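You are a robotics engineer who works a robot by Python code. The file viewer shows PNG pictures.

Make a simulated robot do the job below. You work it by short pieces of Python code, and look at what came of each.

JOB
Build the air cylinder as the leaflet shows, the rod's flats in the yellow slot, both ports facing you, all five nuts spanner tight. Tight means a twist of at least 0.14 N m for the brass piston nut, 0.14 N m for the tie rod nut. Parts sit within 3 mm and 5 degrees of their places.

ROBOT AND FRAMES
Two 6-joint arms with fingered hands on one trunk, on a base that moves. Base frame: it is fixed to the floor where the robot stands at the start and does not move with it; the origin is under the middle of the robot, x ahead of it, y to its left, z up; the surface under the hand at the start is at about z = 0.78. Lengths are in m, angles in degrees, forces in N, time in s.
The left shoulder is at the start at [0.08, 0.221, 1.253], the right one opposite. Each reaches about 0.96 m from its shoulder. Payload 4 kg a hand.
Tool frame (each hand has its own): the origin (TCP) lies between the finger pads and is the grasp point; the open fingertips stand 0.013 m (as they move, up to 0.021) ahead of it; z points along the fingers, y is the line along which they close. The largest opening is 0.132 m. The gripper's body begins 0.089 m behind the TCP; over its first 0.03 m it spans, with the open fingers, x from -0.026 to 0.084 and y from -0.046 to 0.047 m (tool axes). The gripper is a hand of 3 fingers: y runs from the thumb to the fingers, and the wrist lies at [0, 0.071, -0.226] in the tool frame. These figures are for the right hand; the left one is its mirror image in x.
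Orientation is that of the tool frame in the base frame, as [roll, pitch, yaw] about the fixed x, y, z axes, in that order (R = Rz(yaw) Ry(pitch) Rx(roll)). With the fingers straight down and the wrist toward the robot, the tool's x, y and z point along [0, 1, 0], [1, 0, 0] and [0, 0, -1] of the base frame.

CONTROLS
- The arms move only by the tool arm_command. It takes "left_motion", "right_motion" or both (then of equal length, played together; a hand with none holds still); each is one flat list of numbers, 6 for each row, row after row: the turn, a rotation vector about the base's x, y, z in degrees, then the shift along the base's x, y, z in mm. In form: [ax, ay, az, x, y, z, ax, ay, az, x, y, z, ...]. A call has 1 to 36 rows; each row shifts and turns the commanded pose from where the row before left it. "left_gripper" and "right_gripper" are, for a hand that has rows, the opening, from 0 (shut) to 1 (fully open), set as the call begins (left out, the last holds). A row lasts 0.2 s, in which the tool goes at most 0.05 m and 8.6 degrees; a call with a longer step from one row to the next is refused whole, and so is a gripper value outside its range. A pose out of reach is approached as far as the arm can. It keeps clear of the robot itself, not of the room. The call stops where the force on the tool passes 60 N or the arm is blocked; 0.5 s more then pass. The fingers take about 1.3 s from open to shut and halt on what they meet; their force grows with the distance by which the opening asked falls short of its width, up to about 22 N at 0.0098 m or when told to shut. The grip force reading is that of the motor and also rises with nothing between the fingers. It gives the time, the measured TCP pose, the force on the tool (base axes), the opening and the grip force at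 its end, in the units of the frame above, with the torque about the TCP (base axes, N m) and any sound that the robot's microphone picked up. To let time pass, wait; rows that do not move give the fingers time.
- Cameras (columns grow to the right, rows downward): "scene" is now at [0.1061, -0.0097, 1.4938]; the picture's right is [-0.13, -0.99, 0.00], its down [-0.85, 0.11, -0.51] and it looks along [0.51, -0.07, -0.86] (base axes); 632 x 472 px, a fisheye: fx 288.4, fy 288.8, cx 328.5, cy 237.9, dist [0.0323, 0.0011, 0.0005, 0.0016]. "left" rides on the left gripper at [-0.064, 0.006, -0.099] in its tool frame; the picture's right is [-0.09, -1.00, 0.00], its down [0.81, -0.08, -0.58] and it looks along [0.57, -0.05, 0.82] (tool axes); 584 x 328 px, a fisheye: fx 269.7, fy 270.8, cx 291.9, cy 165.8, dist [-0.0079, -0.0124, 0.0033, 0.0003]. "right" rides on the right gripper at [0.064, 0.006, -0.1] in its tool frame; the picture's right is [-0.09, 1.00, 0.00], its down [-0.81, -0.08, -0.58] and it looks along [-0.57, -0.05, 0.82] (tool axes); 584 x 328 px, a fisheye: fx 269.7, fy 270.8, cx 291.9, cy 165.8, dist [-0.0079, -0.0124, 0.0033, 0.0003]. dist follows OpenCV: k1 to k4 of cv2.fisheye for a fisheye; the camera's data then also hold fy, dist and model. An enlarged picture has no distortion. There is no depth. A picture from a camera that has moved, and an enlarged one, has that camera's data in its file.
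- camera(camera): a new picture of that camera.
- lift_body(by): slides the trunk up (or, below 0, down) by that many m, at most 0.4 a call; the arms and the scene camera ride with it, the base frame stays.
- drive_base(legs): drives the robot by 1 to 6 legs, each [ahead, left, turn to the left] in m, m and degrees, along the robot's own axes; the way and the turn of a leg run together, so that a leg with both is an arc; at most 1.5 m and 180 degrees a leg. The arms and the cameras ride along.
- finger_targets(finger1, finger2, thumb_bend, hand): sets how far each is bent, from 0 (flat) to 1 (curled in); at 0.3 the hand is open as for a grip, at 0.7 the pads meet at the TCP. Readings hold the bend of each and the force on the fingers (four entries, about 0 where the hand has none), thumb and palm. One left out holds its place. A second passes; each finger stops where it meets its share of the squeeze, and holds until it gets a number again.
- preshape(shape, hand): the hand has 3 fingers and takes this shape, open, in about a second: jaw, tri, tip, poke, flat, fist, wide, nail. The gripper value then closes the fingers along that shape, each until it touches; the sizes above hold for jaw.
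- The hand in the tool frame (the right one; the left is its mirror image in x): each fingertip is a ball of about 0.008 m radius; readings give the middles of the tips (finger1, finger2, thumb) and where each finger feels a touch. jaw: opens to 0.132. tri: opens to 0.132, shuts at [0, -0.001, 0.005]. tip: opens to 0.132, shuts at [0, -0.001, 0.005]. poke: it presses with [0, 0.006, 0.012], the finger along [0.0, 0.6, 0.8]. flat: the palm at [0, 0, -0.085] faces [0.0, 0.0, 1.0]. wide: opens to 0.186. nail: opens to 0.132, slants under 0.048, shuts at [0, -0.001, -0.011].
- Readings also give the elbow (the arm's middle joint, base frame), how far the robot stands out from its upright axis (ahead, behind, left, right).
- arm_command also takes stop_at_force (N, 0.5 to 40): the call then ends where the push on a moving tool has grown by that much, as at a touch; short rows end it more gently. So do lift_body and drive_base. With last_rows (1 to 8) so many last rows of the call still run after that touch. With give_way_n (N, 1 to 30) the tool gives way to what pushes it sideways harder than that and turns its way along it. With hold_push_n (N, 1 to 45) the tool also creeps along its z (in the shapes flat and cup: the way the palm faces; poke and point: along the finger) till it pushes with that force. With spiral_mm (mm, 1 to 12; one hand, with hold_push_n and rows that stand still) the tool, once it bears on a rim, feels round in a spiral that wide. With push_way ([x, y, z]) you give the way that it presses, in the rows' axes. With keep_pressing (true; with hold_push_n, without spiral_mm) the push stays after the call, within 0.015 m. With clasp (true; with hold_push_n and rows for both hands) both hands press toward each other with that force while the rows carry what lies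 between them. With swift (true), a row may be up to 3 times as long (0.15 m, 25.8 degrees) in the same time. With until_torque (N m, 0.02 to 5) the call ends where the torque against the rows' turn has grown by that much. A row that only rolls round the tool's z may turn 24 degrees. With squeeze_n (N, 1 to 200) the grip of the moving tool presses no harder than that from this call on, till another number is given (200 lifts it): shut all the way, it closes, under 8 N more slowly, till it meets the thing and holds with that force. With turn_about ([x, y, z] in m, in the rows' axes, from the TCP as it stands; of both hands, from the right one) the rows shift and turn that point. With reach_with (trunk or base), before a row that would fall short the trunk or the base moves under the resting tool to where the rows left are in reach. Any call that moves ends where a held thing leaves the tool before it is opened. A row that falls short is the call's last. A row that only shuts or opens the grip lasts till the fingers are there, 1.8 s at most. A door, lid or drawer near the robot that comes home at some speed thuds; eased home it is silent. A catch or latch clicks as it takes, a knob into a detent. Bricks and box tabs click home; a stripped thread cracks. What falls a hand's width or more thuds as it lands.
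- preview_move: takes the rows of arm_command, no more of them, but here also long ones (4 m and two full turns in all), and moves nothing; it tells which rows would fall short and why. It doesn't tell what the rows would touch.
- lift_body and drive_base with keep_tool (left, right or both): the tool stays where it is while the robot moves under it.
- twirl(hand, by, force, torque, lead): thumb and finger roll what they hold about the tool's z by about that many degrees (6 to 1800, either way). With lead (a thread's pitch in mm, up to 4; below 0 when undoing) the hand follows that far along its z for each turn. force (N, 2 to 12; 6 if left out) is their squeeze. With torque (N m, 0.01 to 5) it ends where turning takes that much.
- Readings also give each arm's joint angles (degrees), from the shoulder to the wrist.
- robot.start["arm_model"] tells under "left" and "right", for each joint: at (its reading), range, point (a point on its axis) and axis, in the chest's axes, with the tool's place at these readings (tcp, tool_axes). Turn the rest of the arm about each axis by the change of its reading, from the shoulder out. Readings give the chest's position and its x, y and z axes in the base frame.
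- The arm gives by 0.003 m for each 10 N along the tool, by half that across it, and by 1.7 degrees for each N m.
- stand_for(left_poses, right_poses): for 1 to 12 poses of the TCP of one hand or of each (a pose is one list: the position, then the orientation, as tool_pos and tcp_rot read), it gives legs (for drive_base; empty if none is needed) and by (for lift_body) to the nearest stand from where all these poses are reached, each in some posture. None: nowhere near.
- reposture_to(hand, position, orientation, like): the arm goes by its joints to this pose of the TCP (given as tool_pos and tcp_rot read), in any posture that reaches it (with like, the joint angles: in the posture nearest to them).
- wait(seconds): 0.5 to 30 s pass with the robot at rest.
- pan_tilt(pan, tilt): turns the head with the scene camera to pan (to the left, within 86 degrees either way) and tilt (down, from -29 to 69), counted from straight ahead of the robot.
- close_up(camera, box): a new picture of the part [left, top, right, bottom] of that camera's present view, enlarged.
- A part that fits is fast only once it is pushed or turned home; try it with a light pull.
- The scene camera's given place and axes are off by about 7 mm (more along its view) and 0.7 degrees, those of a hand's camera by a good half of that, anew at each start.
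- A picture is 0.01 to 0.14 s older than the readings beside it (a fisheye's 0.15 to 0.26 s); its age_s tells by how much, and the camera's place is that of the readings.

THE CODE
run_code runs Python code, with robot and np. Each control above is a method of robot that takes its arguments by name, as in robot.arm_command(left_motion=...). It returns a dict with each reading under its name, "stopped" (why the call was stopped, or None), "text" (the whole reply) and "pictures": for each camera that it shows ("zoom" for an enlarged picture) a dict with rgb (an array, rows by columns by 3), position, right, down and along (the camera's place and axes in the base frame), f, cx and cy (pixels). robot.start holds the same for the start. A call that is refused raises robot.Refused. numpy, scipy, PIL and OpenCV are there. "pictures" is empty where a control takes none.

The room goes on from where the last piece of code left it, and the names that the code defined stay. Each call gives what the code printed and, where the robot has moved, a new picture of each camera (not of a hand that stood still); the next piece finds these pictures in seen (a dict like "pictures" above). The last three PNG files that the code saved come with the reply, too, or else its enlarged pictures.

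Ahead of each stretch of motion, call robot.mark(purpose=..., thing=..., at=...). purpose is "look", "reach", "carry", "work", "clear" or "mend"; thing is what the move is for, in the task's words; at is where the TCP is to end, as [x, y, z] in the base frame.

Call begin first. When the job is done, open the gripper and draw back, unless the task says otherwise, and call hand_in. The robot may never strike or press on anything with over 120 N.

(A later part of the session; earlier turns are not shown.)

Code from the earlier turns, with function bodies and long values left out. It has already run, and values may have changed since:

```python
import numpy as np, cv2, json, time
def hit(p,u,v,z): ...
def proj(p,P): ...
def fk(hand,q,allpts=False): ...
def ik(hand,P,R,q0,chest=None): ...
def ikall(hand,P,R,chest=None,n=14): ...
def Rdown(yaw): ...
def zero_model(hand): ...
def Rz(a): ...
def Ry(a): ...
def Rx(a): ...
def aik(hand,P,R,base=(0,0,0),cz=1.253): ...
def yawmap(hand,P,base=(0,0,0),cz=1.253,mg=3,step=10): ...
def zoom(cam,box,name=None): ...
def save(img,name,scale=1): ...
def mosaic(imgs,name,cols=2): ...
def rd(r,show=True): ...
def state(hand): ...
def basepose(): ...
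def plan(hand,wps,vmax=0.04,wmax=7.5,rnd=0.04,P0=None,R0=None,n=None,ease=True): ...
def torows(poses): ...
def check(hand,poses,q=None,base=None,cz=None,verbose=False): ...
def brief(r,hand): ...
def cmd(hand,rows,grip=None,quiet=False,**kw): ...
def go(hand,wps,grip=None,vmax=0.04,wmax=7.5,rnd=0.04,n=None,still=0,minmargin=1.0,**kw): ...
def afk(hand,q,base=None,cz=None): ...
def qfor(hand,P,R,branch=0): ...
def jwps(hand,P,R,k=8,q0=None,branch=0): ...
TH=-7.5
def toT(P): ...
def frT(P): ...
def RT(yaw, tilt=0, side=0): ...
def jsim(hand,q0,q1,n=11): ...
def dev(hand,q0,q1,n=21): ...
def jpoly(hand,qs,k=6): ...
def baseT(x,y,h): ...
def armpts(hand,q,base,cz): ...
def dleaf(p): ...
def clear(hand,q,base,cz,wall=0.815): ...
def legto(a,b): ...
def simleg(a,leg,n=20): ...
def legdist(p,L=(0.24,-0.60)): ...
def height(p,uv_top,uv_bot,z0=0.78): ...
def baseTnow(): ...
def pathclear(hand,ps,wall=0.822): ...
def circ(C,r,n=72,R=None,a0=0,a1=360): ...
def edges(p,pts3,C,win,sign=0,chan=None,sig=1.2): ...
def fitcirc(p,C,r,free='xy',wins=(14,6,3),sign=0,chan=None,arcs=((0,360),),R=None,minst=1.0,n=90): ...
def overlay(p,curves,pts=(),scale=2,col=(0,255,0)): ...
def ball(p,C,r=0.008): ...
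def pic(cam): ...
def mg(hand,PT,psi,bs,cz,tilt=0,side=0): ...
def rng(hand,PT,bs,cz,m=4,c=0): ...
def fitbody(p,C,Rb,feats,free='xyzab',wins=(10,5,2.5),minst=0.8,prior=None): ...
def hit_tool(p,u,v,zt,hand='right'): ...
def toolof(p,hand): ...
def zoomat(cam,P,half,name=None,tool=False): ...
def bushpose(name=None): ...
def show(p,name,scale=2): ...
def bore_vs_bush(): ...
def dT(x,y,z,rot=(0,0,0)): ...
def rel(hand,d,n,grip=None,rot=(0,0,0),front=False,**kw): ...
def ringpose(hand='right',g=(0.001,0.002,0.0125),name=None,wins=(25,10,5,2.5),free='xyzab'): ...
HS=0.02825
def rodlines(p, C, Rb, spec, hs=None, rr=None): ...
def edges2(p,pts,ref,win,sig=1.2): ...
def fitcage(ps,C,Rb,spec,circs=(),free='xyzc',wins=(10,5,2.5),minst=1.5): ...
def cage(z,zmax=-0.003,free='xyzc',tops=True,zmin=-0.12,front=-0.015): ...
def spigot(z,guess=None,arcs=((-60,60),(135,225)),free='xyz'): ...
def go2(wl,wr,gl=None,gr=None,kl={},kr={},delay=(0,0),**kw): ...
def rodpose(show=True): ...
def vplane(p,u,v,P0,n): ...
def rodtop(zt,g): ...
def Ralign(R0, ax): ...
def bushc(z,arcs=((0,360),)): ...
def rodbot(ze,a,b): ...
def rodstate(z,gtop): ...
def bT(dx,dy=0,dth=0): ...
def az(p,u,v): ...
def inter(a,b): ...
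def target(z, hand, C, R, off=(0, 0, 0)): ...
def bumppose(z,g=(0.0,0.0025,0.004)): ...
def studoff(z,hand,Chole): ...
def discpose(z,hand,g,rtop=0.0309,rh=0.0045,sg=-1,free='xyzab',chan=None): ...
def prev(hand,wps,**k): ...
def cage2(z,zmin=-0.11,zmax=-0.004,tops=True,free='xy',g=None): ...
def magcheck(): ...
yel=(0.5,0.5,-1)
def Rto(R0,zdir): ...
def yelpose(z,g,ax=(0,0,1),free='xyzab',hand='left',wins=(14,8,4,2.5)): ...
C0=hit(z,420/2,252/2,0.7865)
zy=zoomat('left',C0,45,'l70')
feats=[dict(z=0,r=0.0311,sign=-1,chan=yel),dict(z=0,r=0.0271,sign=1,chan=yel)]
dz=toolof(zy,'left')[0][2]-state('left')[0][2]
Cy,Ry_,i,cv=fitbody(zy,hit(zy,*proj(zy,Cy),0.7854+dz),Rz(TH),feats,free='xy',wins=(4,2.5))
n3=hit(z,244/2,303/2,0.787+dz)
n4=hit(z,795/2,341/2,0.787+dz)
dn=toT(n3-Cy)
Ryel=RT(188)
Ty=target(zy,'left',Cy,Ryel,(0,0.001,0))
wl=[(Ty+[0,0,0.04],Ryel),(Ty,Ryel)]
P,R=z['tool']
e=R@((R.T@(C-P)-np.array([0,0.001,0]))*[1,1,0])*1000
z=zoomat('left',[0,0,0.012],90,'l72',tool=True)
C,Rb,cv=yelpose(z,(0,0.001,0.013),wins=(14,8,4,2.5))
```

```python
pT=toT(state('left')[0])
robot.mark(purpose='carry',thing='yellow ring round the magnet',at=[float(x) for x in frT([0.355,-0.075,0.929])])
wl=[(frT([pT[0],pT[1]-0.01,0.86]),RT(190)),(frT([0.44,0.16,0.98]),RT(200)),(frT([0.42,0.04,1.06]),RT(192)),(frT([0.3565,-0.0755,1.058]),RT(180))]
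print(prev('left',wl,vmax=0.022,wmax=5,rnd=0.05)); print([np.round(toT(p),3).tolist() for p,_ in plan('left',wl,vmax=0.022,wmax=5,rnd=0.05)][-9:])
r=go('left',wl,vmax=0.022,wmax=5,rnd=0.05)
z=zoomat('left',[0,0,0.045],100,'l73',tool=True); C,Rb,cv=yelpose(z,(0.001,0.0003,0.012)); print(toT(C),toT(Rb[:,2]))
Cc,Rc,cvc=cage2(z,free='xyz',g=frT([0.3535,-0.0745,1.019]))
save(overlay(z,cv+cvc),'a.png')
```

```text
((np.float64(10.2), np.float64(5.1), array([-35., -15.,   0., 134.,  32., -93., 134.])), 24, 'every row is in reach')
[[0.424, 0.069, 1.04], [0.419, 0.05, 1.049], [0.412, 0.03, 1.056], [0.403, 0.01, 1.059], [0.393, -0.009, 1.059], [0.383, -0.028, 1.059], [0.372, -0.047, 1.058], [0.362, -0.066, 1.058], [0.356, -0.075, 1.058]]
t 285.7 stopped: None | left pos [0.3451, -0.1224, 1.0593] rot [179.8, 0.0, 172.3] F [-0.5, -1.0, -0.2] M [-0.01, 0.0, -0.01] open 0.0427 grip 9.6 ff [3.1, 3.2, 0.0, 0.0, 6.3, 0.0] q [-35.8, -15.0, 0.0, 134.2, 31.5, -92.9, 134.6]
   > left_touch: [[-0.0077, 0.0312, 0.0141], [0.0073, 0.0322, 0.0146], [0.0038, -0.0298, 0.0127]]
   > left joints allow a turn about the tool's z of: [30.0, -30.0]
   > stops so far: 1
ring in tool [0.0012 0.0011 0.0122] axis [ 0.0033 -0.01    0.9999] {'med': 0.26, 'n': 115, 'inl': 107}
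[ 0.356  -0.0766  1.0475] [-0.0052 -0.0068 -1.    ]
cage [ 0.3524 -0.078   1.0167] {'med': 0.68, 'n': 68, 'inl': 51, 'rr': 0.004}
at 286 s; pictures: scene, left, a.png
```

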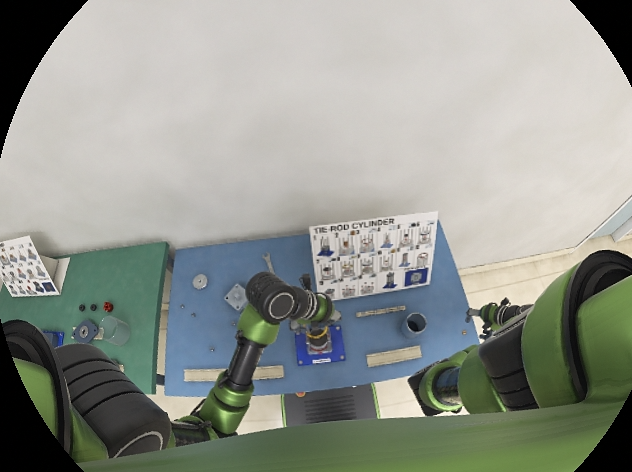

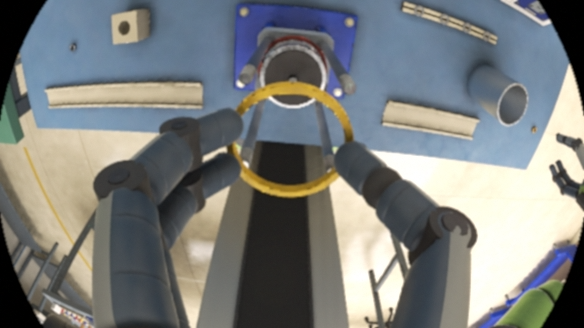

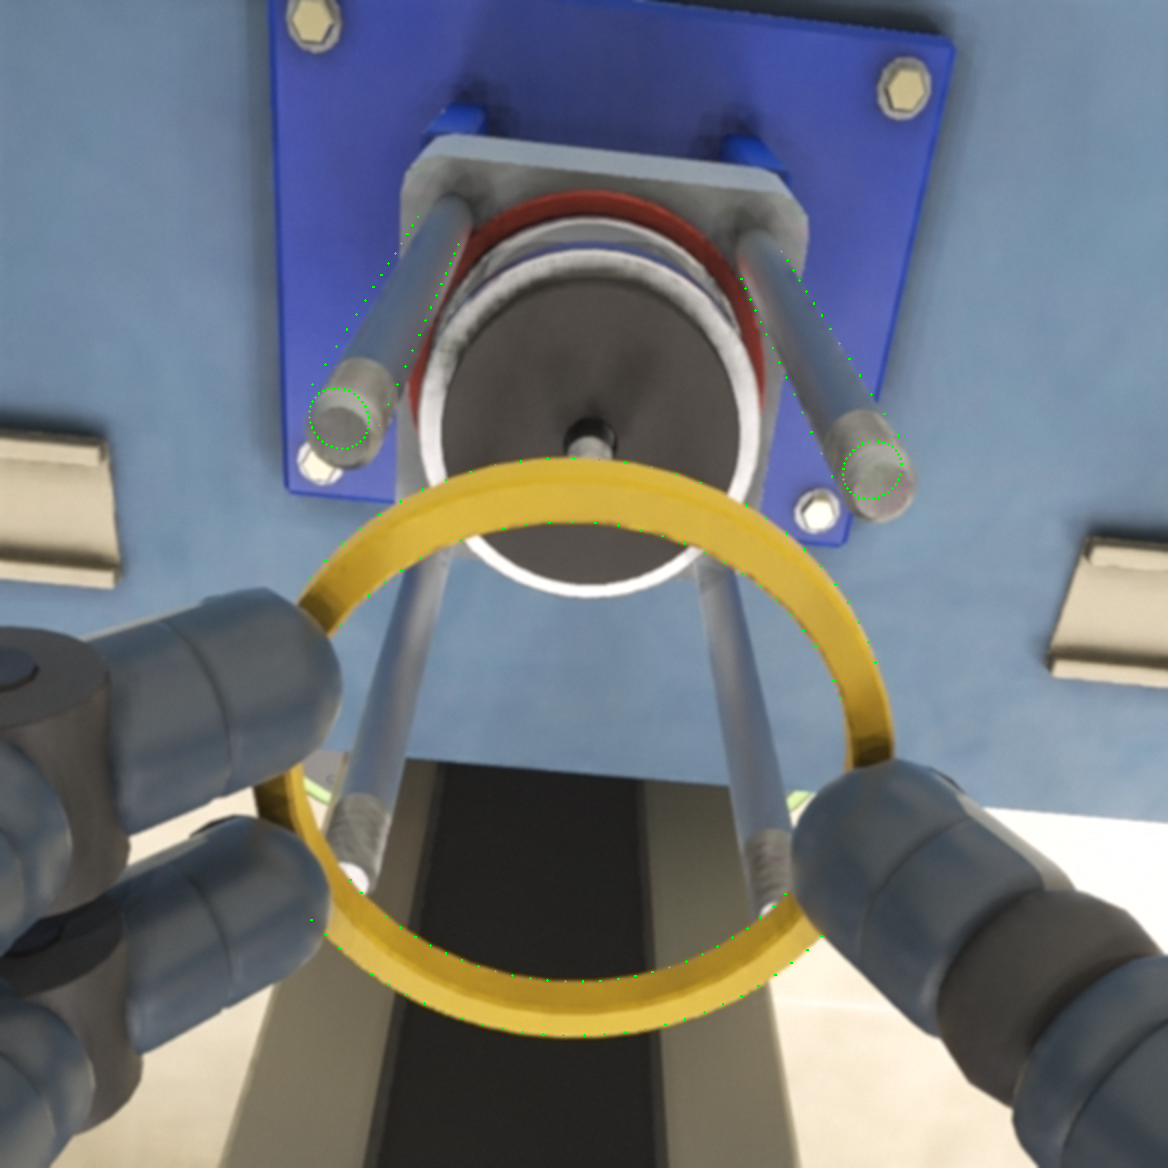

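```python
g=(hit(z,343/2,428/2,1.0185)+hit(z,880/2,483/2,1.0185))/2-frT([HS,0,0]); print(toT(g))
Cc,Rc,cvc=cage2(z,free='xyz',g=g)
def magfit(z,g,arcs=((-60,60),(160,200)),free='xy',wins=(12,6,3)):
    f=[dict(z=0,r=0.0265,arcs=[a for a in arcs if 90<(a[0]+a[1])/2%360<270] or ((178,182),),sign=1),dict(z=-0.005,r=0.0265,arcs=[a for a in arcs if not 90<(a[0]+a[1])/2%360<270],sign=1)]
    Cm,Rm,i,cv=fitbody(z,g,Rz(TH),f,free=free,wins=wins); print('magnet',toT(Cm),i); return Cm,cv
Cm,cvm=magfit(z,Cc-[0,0,0.1015],arcs=((-80,80),(150,210)))
print(toT(Cm-C)*1000, toT(z['tool'][0]),toT(state('left')[0]))
save(overlay(z,cvm+cvc),'a.png')
```

```text
[ 0.3518 -0.0789  1.0185]
cage [ 0.3515 -0.0787  1.0209] {'med': 0.41, 'n': 109, 'inl': 97, 'rr': 0.004}
magnet [ 0.3525 -0.0784  0.9194] {'med': 0.72, 'n': 45, 'inl': 27}
[  -3.4564   -1.7515 -128.0578] [ 0.3571 -0.0778  1.0597] [ 0.3581 -0.0763  1.0593]
at 286 s; pictures: a.png
```

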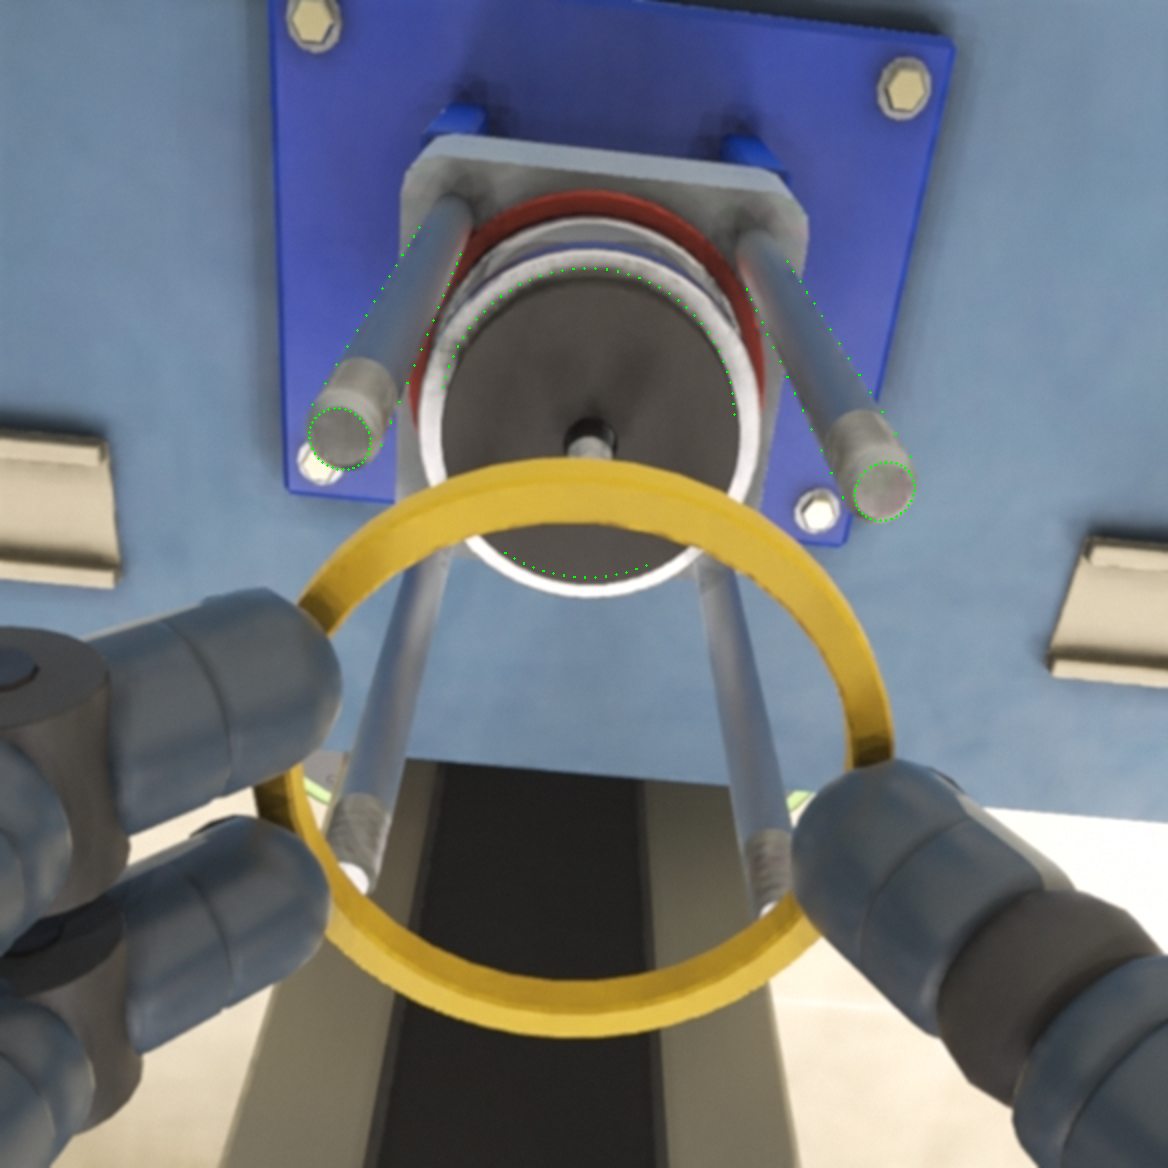

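```python
P,R=state('left'); Pg=P+frT([-0.004,-0.0018,0]); Pg[2]=0.940
r=go('left',[(Pg+[0,0,0.105],RT(180)),(Pg,RT(180))],vmax=0.018,rnd=0.008)
z=zoomat('left',[0,0,0.016],100,'l74',tool=True); C,Rb,cv=yelpose(z,(0.001,0.001,0.012)); print(toT(C),toT(Rb[:,2]))
save(overlay(z,cv),'a.png')
```

```text
t 287.7 stopped: None | left pos [0.3403, -0.1234, 0.9388] rot [179.9, -0.1, 172.3] F [0.3, -0.4, 1.0] M [0.0, 0.01, 0.0] open 0.0427 grip 9.7 ff [3.0, 3.2, 0.0, 0.0, 6.3, 0.0] q [-36.6, -19.6, 0.0, 117.3, 32.6, -74.2, 123.9]
   > left_touch: [[-0.0072, 0.0306, 0.0144], [0.0065, 0.0323, 0.0138], [0.0053, -0.0296, 0.0131]]
   > left joints allow a turn about the tool's z of: [60.0, -30.0]
   > stops so far: 1
ring in tool [0.0012 0.0011 0.0121] axis [ 0.0038 -0.0107  0.9999] {'med': 0.28, 'n': 113, 'inl': 105}
[ 0.3505 -0.0778  0.9283] [-0.0065 -0.0098 -0.9999]
at 288 s; pictures: scene, left, a.png
```

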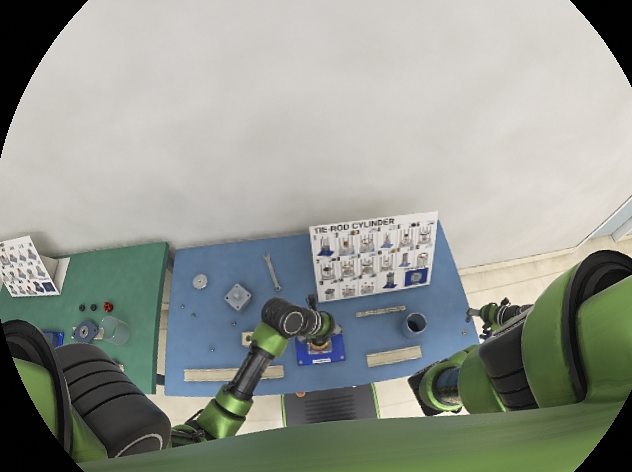

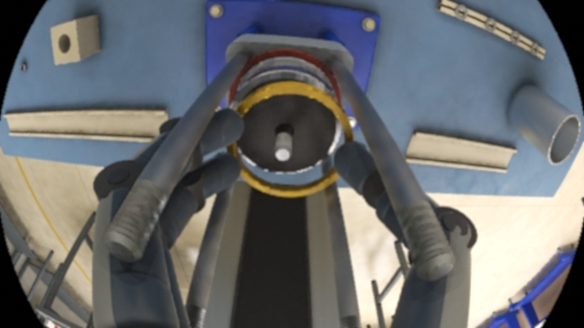

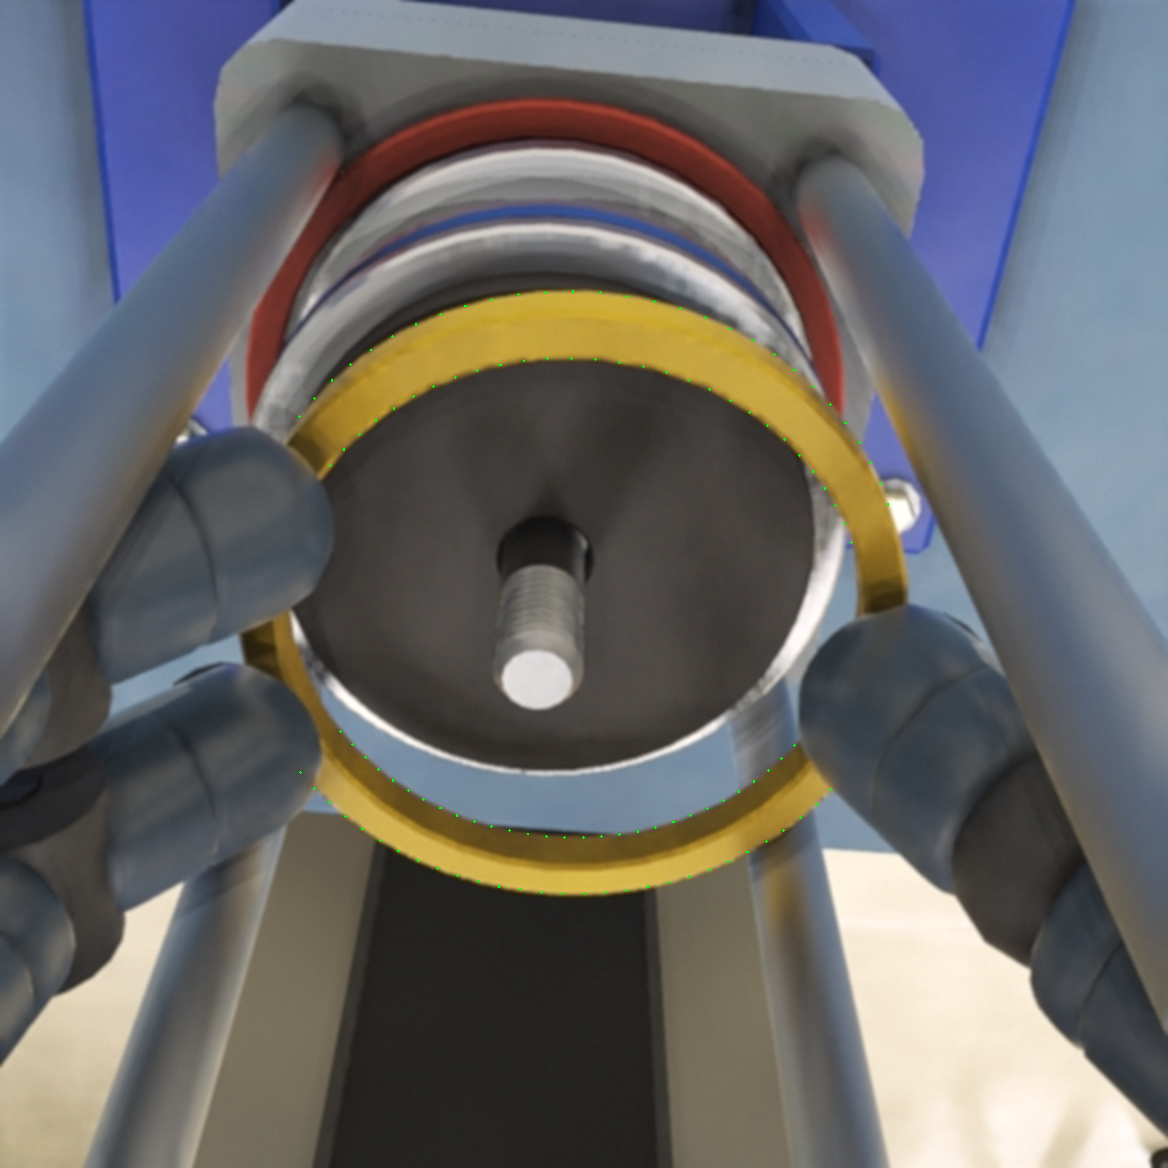

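```python
def magfit(z,g,free='xy',wins=(12,6,3),far=((125,300),),near=((-12,45),)):
    f=[dict(z=-0.0003,r=0.0266,arcs=far,sign=1,n=140),dict(z=-0.005,r=0.0266,arcs=near,sign=1,n=140)] if near else [dict(z=-0.0003,r=0.0266,arcs=far,sign=1,n=140)]
    Cm,Rm,i,cv=fitbody(z,g,Rz(TH),f,free=free,wins=wins); print('magnet',toT(Cm),i); return Cm,cv
g=hit(z,545/2,558/2,0.918); print(toT(g))
Cm,cvm=magfit(z,g,wins=(6,3)); Cm,cvm=magfit(z,Cm,free='xyz',wins=(4,2.5))
Ct,rt,i=fitcirc(z,hit(z,537/2,680/2,Cm[2]+0.0245),0.0031,'xyr',wins=(6,3)); print('stud',toT(Ct),rt,i)
print(toT(Cm-C)*1000); save(overlay(z,cvm),'a.png')
```

```text
[ 0.3537 -0.075   0.918 ]
magnet [ 0.3542 -0.0747  0.918 ] {'med': 0.39, 'n': 73, 'inl': 61}
magnet [ 0.3531 -0.0749  0.9166] {'med': 0.19, 'n': 84, 'inl': 83}
stud [ 0.3545 -0.0747  0.9411] 0.002935676619349079 {'rms': 0.16, 'n': 90, 'inl': 88}
[  2.5502   2.8879 -11.7815]
at 288 s; pictures: a.png
```

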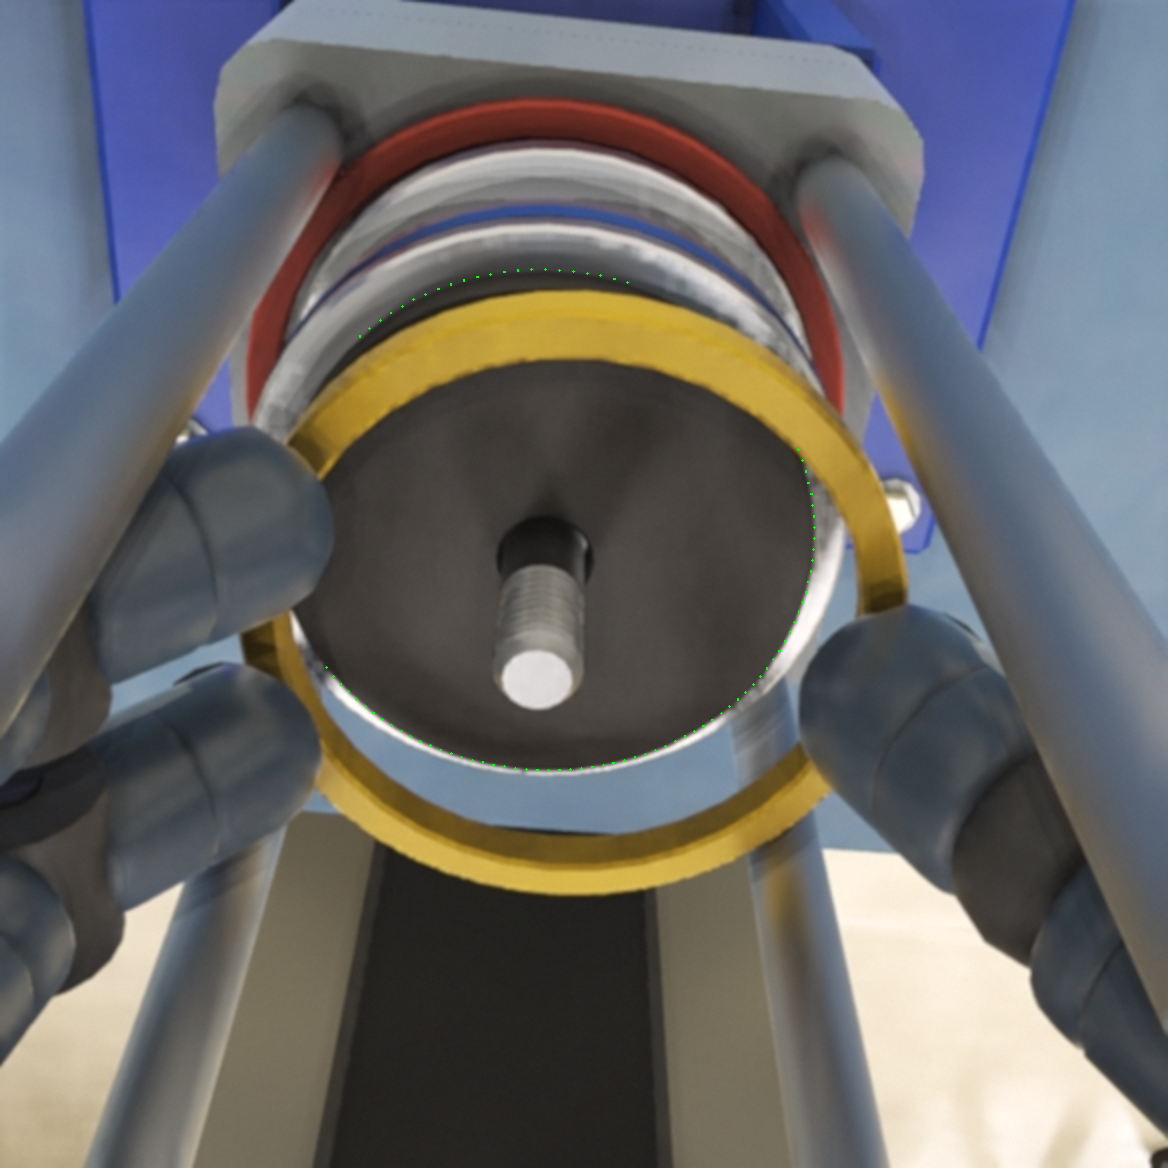

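```python
r=cmd('left',dT(2.7,2.9,-2)+dT(0,0,-2.5))
def ringcheck():
    z=zoomat('left',[0,0,0.016],100,'l75',tool=True); C,Rb,cv=yelpose(z,(0.001,0.001,0.012),wins=(6,4,2.5))
    zz=C[2]-(state('left')[0][2]-0.9388+0.0117)
    g=frT([0.3535,-0.0748,zz])
    Ch,rh,i=fitcirc(z,g,0.0047,'xy',wins=(14,8,4),arcs=((-100,100),),sign=1); print('hole',toT(Ch),i)
    Cm,cvm=magfit(z,Ch,far=((140,270),),near=None,wins=(6,3))
    print(toT(Cm-C)*1000,toT(Ch-C)*1000); save(overlay(z,cvm+cv+[circ(Ch,rh)]),'a.png'); return z,C,Cm
z,C,Cm=ringcheck()
```

```text
t 288.4 stopped: None | left pos [0.3447, -0.1212, 0.9349] rot [179.9, -0.1, 172.3] F [0.6, 0.6, 0.1] M [0.02, -0.01, 0.01] open 0.0427 grip 10.1 ff [3.0, 3.8, 0.0, 0.0, 6.1, 0.0] q [-35.7, -19.5, 0.0, 116.6, 33.1, -74.1, 122.8]
   > left_touch: [[-0.0068, 0.0306, 0.0136], [0.007, 0.0318, 0.014], [0.0041, -0.0294, 0.0134]]
   > left joints allow a turn about the tool's z of: [60.0, -30.0]
   > stops so far: 1
ring in tool [0.0012 0.0011 0.0122] axis [ 0.007  -0.0089  0.9999] {'med': 0.26, 'n': 114, 'inl': 110}
hole [ 0.3531 -0.0749  0.9177] {'rms': 0.3, 'n': 47, 'inl': 41}
magnet [ 0.3527 -0.075   0.9177] {'med': 0.27, 'n': 46, 'inl': 41}
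[-1.306  -0.2088 -7.8   ] [-0.9298 -0.165  -7.8   ]
at 288 s; pictures: scene, left, a.png
```

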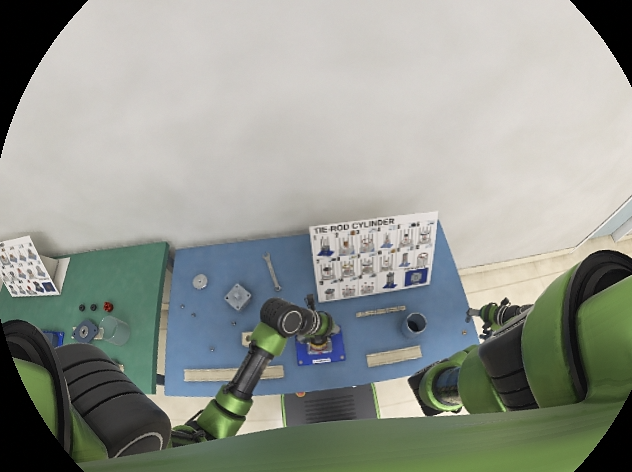

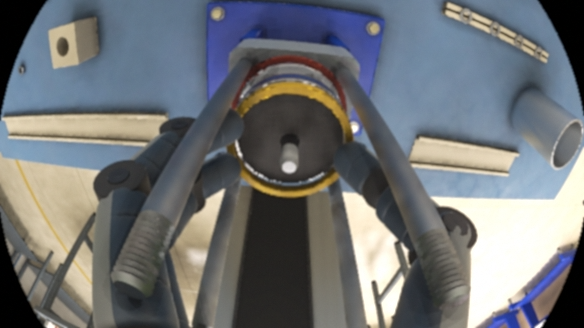

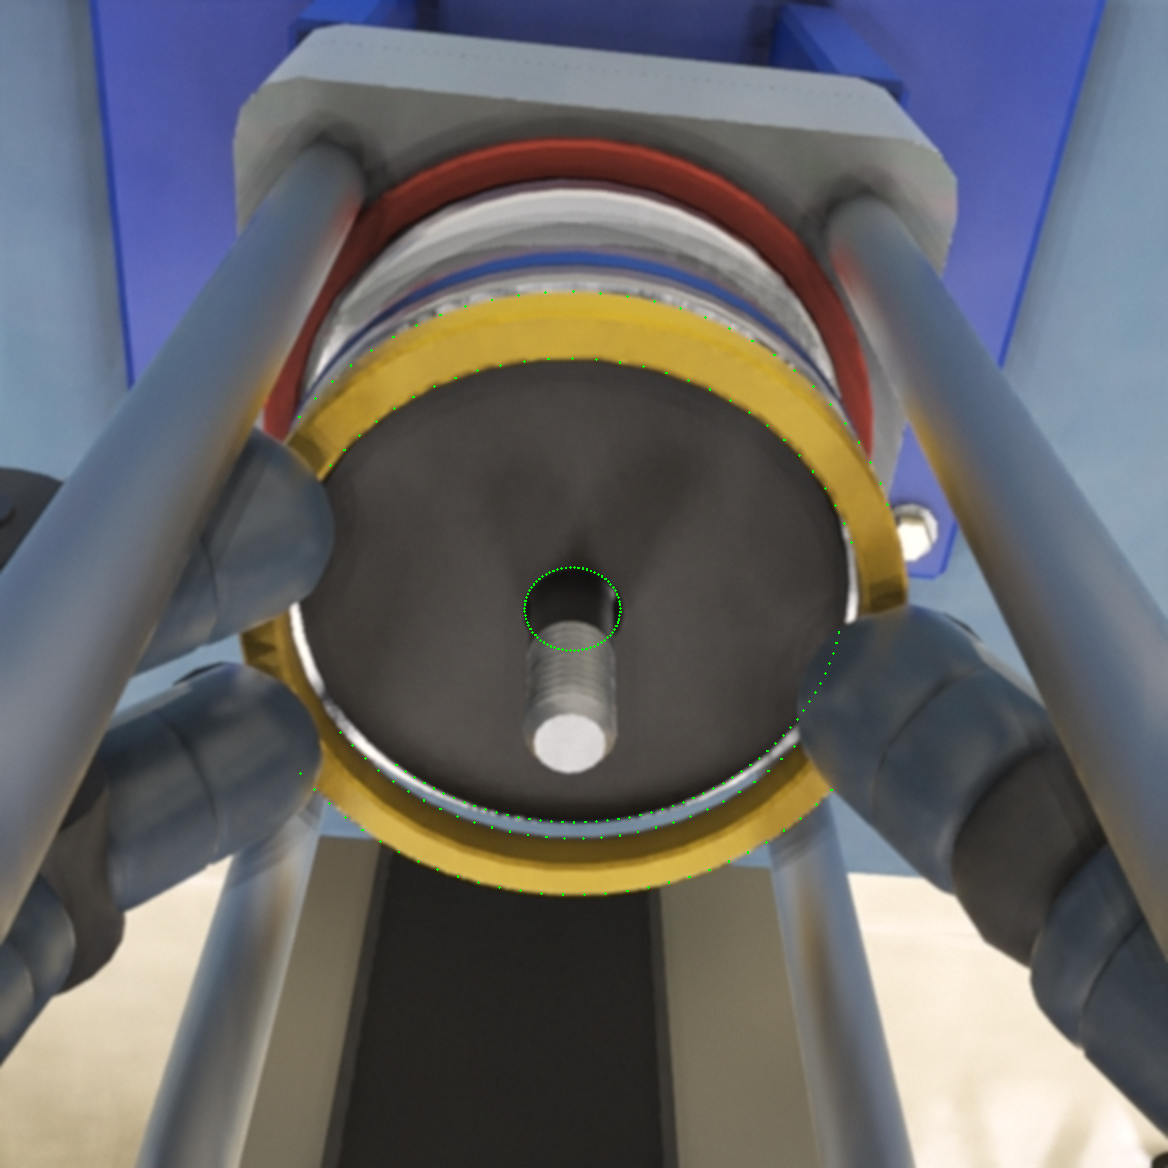

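```python
r=cmd('left',dT(-1.0,-0.2,-1)+dT(0,0,-1.5)*4+dT(0,0,-1),stop_at_force=2.5)
z=zoomat('left',[0,0,0.014],85,'l76',tool=True); C,Rb,cv=yelpose(z,(0.001,0.001,0.012),wins=(6,4,2.5)); print(toT(C))
```

```text
t 290.0 stopped: stopped in row 6 (left hand): the force on the tool changed by as much as was asked; the commanded pose now lies on the row's line, as far along as the tool got | left pos [0.3434, -0.1202, 0.9306] rot [179.9, 0.0, 172.3] F [0.4, 0.1, 1.2] M [0.0, -0.02, 0.01] open 0.0405 grip 9.6 ff [1.2, 4.6, 0.1, 0.0, 5.2, 0.0] q [-35.8, -19.6, 0.0, 115.9, 33.1, -73.4, 122.4]
   > left_touch: [[-0.0094, 0.0219, 0.0134], [0.0073, 0.0328, 0.014], [0.0039, -0.0277, 0.0137]]
   > left joints allow a turn about the tool's z of: [60.0, -30.0]
   > stops so far: 1
   > stopped in row 6 (left hand): the force on the tool changed by as much as was asked; the commanded pose now lies on the row's line, as far along as the tool got
ring in tool [0.0012 0.0029 0.0126] axis [ 0.0123 -0.0223  0.9997] {'med': 0.44, 'n': 82, 'inl': 76}
[ 0.354  -0.0733  0.9194]
at 290 s; pictures: scene, left, 588_zoom.png
```

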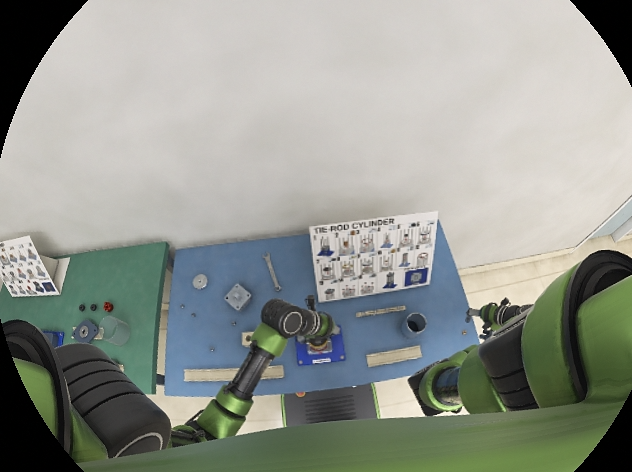

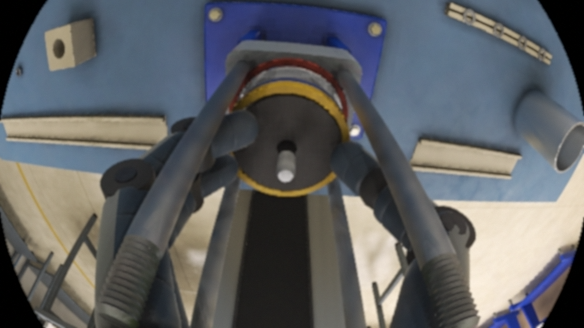

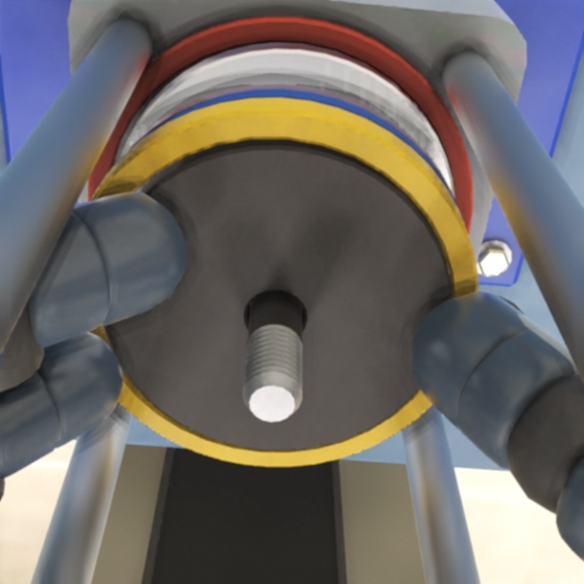

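```python
robot.mark(purpose='clear',thing='yellow ring',at=[float(x) for x in frT([0.356,-0.075,1.08])])
r=cmd('left',dT(0,0,0.5)+dT(0,0,1.5)+dT(0,0,4),grip=0.58,squeeze_n=200)
z=zoomat('left',[0,0,0.018],85,'l77',tool=True); C,Rb,cv=yelpose(z,(0.001,0.002,0.021),wins=(14,6,4,2.5)); print(toT(C),toT(Rb[:,2]))
```

```text
t 291.7 stopped: None | left pos [0.3427, -0.1208, 0.9358] rot [179.9, 0.0, 172.3] F [-0.1, 0.1, 0.3] M [0.0, 0.0, 0.01] open 0.0768 grip 0.1 ff [0.0, 0.0, 0.1, 0.0, 0.0, 0.1] q [-35.8, -19.7, 0.0, 117.0, 33.0, -74.2, 123.0]
   > left joints allow a turn about the tool's z of: [60.0, -30.0]
   > stops so far: 1
ring in tool [0.0007 0.0012 0.017 ] axis [-0.0095  0.0014  1.    ] {'med': 0.27, 'n': 83, 'inl': 81}
[ 0.3514 -0.0744  0.9202] [ 0.0067  0.0044 -1.    ]
at 292 s; pictures: scene, left, 592_zoom.png
```

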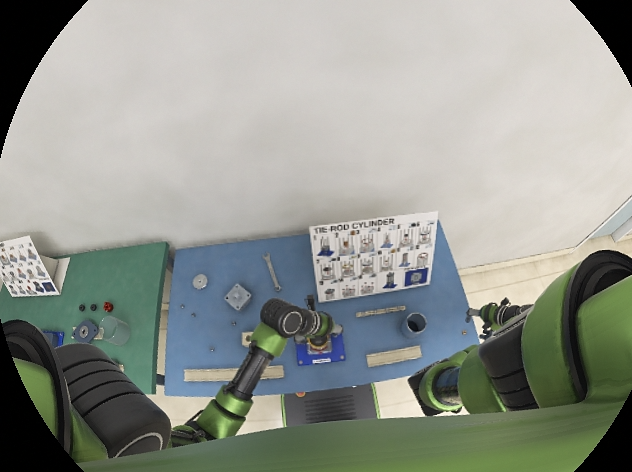

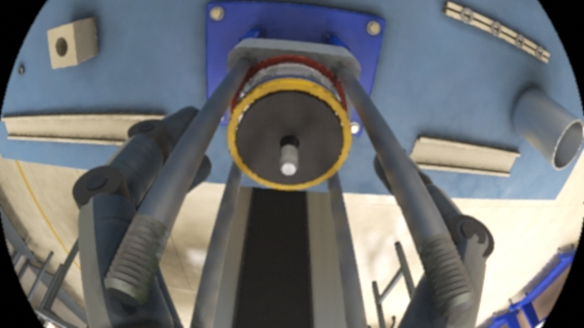

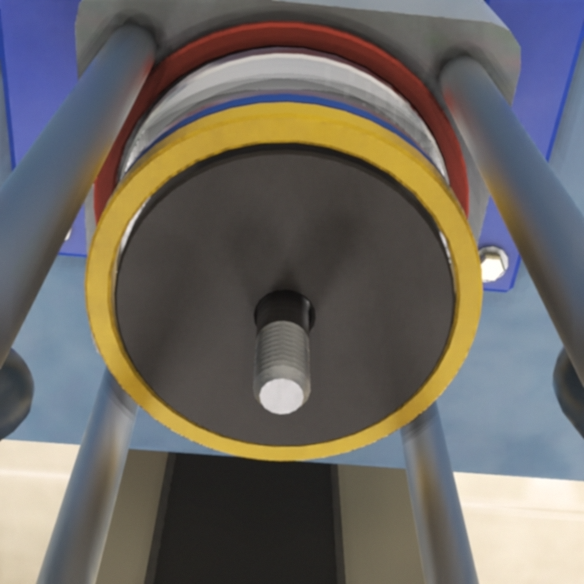

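```python
pT=toT(state('left')[0])
wl=[(frT([pT[0],pT[1],1.085]),RT(180)),(frT([0.48,0.12,1.03]),RT(210)),(frT([0.637,0.36,0.88]),RT(235))]
print(prev('left',wl,rnd=0.03)); print([np.round(toT(p),3).tolist() for p,_ in plan('left',wl,rnd=0.03)][2:8])
robot.mark(purpose='reach',thing='second piston half',at=[float(x) for x in frT([0.637,0.36,0.797])])
r=go('left',wl,rnd=0.03)
z3=zoomat('left',frT([0.637,0.36,0.79]),60,'l78')
dz=toolof(z3,'left')[0][2]-state('left')[0][2]
CB,r_,i=fitcirc(z3,frT([0.637,0.36,0.7905+dz]),0.031,'xy',wins=(45,25,10),sign=-1); CB,r_,i=fitcirc(z3,CB,0.031,'xyr',wins=(8,4),sign=-1); print(toT(CB),r_,i)
CBh,r_,i=fitcirc(z3,CB,0.0044,'xyr',wins=(12,6,3),sign=1); print(toT(CBh),r_,i)
```

```text
((np.float64(9.7), np.float64(10.1), array([ 31.,  21.,   0.,  62.,  39., -69., 104.])), 19, 'every row is in reach')
[[0.356, -0.075, 0.994], [0.356, -0.075, 1.032], [0.357, -0.072, 1.071], [0.376, -0.043, 1.076], [0.396, -0.011, 1.067], [0.417, 0.021, 1.058]]
t 296.1 stopped: None | left pos [0.6799, 0.2754, 0.8809] rot [-179.8, -0.1, -132.4] F [0.0, 0.6, 0.1] M [0.02, -0.04, 0.02] open 0.0768 grip 0.1 ff [0.0, 0.1, 0.1, 0.0, 0.0, 0.0] q [31.1, 19.8, 0.0, 63.8, 39.1, -69.8, 104.6]
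   > left joints allow a turn about the tool's z of: [80.0, -50.0]
   > stops so far: 1
[0.6377 0.3602 0.7927] 0.030953842386269192 {'rms': 0.37, 'n': 90, 'inl': 73}
[0.6375 0.3603 0.7927] 0.004369654726052196 {'rms': 0.16, 'n': 74, 'inl': 73}
at 296 s; pictures: scene, left, 597_zoom.png
```

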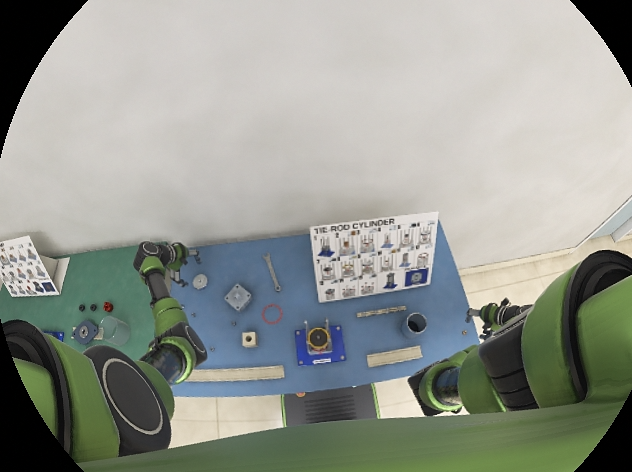

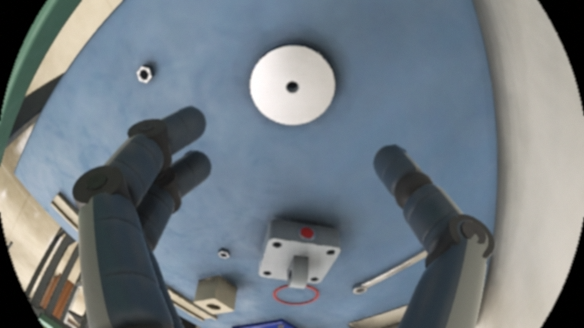

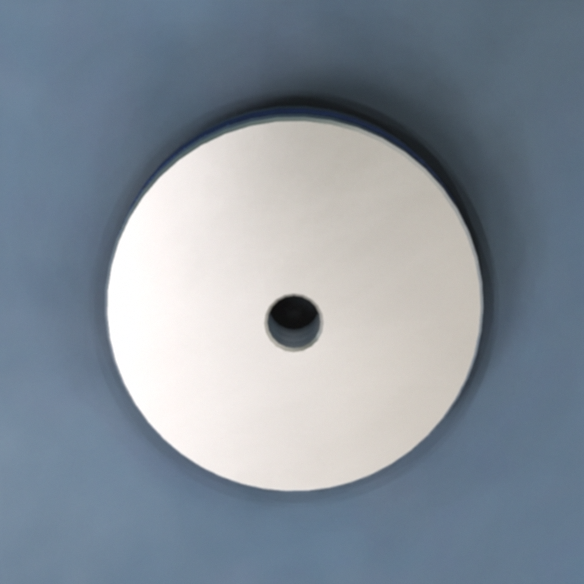

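```python
zc=zoom('left',[250,205,350,305],'l78_cap'); zn=zoom('left',[126,54,166,94],'l78_nut1')
RA=RT(235); TA=target(z3,'left',CBh,RA,(0,0.001,0)); TA[2]=0.7972
r=go('left',[(TA,RA)],vmax=0.025)
z=zoomat('left',[0,0,0.008],110,'l79',tool=True); P,R=z['tool']
C,r_,i=fitcirc(z,P+R@np.array([0,0.001,0.007]),0.0044,'xy',wins=(16,8,3),sign=1); e=R.T@(C-P); print(e,i)
if np.hypot(e[0],e[1]-0.001)<0.003:
    r=cmd('left',dT(0,0,-2)+[0.0]*6*3,hold_push_n=5)
    r=cmd('left',[0.0]*6*3,grip=0,squeeze_n=12,hold_push_n=5)
    robot.mark(purpose='carry',thing='second piston half onto the rod stud',at=[float(x) for x in frT([0.355,-0.078,0.93])])
    r=cmd('left',dT(0,0,1.5)*2+dT(0,0,3)+dT(0,0,6))
    z=zoomat('left',[0,0,0.008],90,'l80',tool=True); C,Rb,cv=discpose(z,'left',(0,0.003,0.0035))
save(zc,'a.png'); save(z,'b.png')
```

```text
t 297.7 stopped: None | left pos [0.6812, 0.2755, 0.7962] rot [179.9, 0.1, -132.4] F [0.2, 1.4, -0.1] M [-0.03, 0.0, -0.01] open 0.0768 grip 0.0 ff [0.1, 0.0, 0.2, 0.1, 0.2, 0.1] q [30.8, 28.8, 0.0, 34.2, 46.3, -54.3, 88.9]
   > left joints allow a turn about the tool's z of: [10.0, -50.0]
   > stops so far: 1
[-0.      0.0032  0.007 ] {'rms': 1.31, 'n': 90, 'inl': 40}
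t 298.8 stopped: None | left pos [0.6827, 0.2746, 0.7934] rot [179.8, 0.1, -132.3] F [-2.0, -0.2, 7.3] M [0.04, 0.13, 0.06] open 0.0764 grip 0.1 ff [1.3, 4.0, 0.0, 0.1, 1.8, 0.1] q [30.7, 30.2, 0.0, 31.1, 47.0, -53.0, 87.6]
   > left_mean force: [-1.28, -0.18, 5.94]
   > left_touch: [[-0.0102, 0.0493, 0.0146], [0.0123, 0.048, 0.0142], [0.0011, -0.0522, 0.0141]]
   > right_mean force: [-0.13, 0.13, -0.3]
   > left joints allow a turn about the tool's z of: [10.0, -50.0]
   > stops so far: 1
t 300.1 stopped: None | left pos [0.682, 0.2764, 0.7944] rot [-180.0, 0.3, -132.5] F [0.1, 0.0, 6.0] M [0.03, 0.03, 0.03] open 0.0576 grip 5.1 ff [5.0, 1.8, 0.1, 0.1, 3.5, 0.1] q [30.8, 29.8, 0.0, 31.9, 46.9, -53.3, 87.7]
   > left_mean force: [-0.33, 0.07, 4.94]
   > left_touch: [[-0.0098, 0.0358, 0.0136], [0.0118, 0.0337, 0.0072], [0.001, -0.0345, 0.0079]]
   > right_mean force: [0.06, 0.08, 0.05]
   > left joints allow a turn about the tool's z of: [10.0, -50.0]
   > stops so far: 1
t 301.4 stopped: None | left pos [0.6806, 0.2777, 0.804] rot [-180.0, 0.2, -132.5] F [0.6, 0.1, -0.4] M [0.03, 0.02, 0.02] open 0.0552 grip 12.0 ff [5.5, 5.7, 0.1, 0.0, 11.1, 0.0] q [30.9, 27.2, 0.0, 38.3, 45.0, -56.1, 91.0]
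   > left_touch: [[-0.0086, 0.0298, 0.005], [0.0109, 0.031, 0.0051], [0.0018, -0.0288, 0.0043]]
   > left joints allow a turn about the tool's z of: [20.0, -50.0]
   > stops so far: 1
disc in tool [0.0013 0.0011 0.0035] axis [0.0045 0.001  1.    ] {'med': 0.26, 'n': 98, 'inl': 80}
at 301 s; pictures: scene, left, a.png, b.png
```

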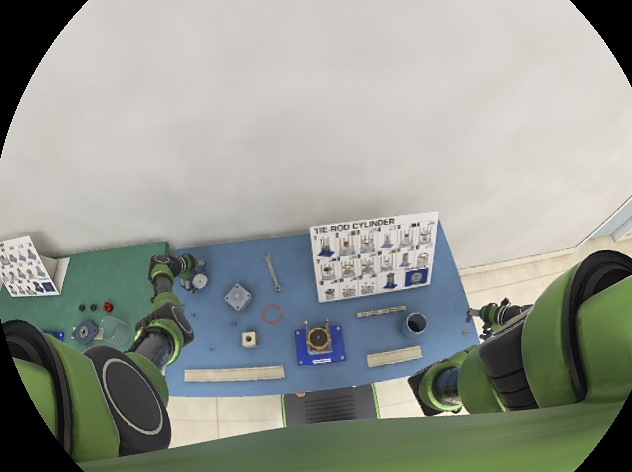

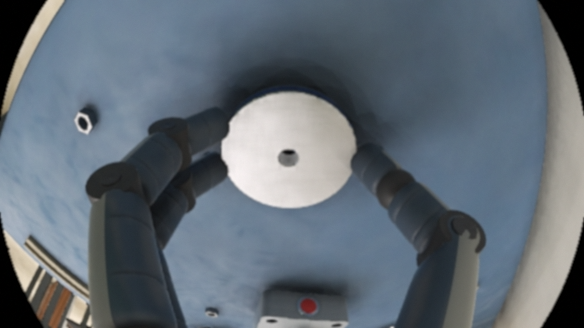

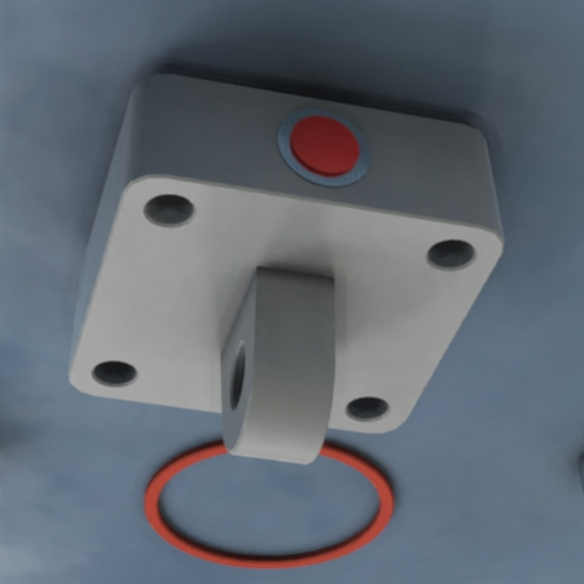

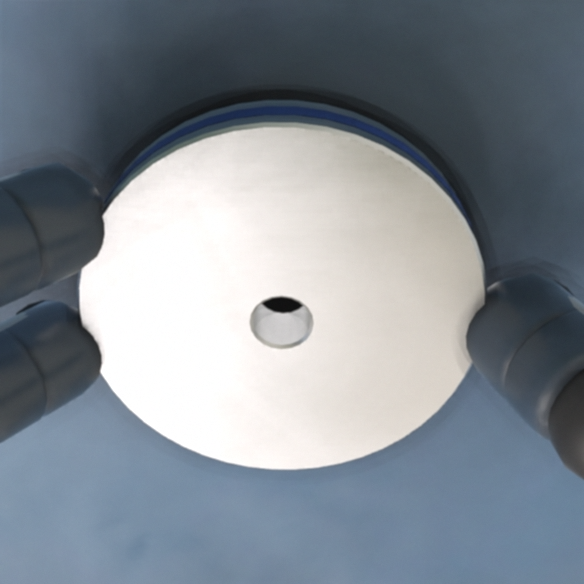

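```python
pT=toT(state('left')[0])
wl=[(frT([0.62,0.345,0.89]),RT(230)),(frT([0.47,0.09,1.05]),RT(200)),(frT([0.356,-0.0745,1.085]),RT(180)),(frT([0.356,-0.0745,0.960]),RT(180))]
p_=plan('left',wl,vmax=0.032,rnd=0.02); print([np.round(toT(p),3).tolist() for p,_ in p_][-10:]); print(prev('left',wl,vmax=0.032,rnd=0.02))
r=go('left',wl[:3],vmax=0.035,rnd=0.04) if False else None
```

```text
[[0.439, 0.045, 1.06], [0.421, 0.02, 1.065], [0.404, -0.005, 1.07], [0.386, -0.031, 1.076], [0.369, -0.056, 1.081], [0.356, -0.074, 1.068], [0.356, -0.074, 1.037], [0.356, -0.074, 1.006], [0.356, -0.074, 0.975], [0.356, -0.074, 0.96]]
((np.float64(9.5), np.float64(12.1), array([-36., -19.,   0., 121.,  32., -78., 125.])), 25, 'every row is in reach')
at 301 s; pictures: scene
```

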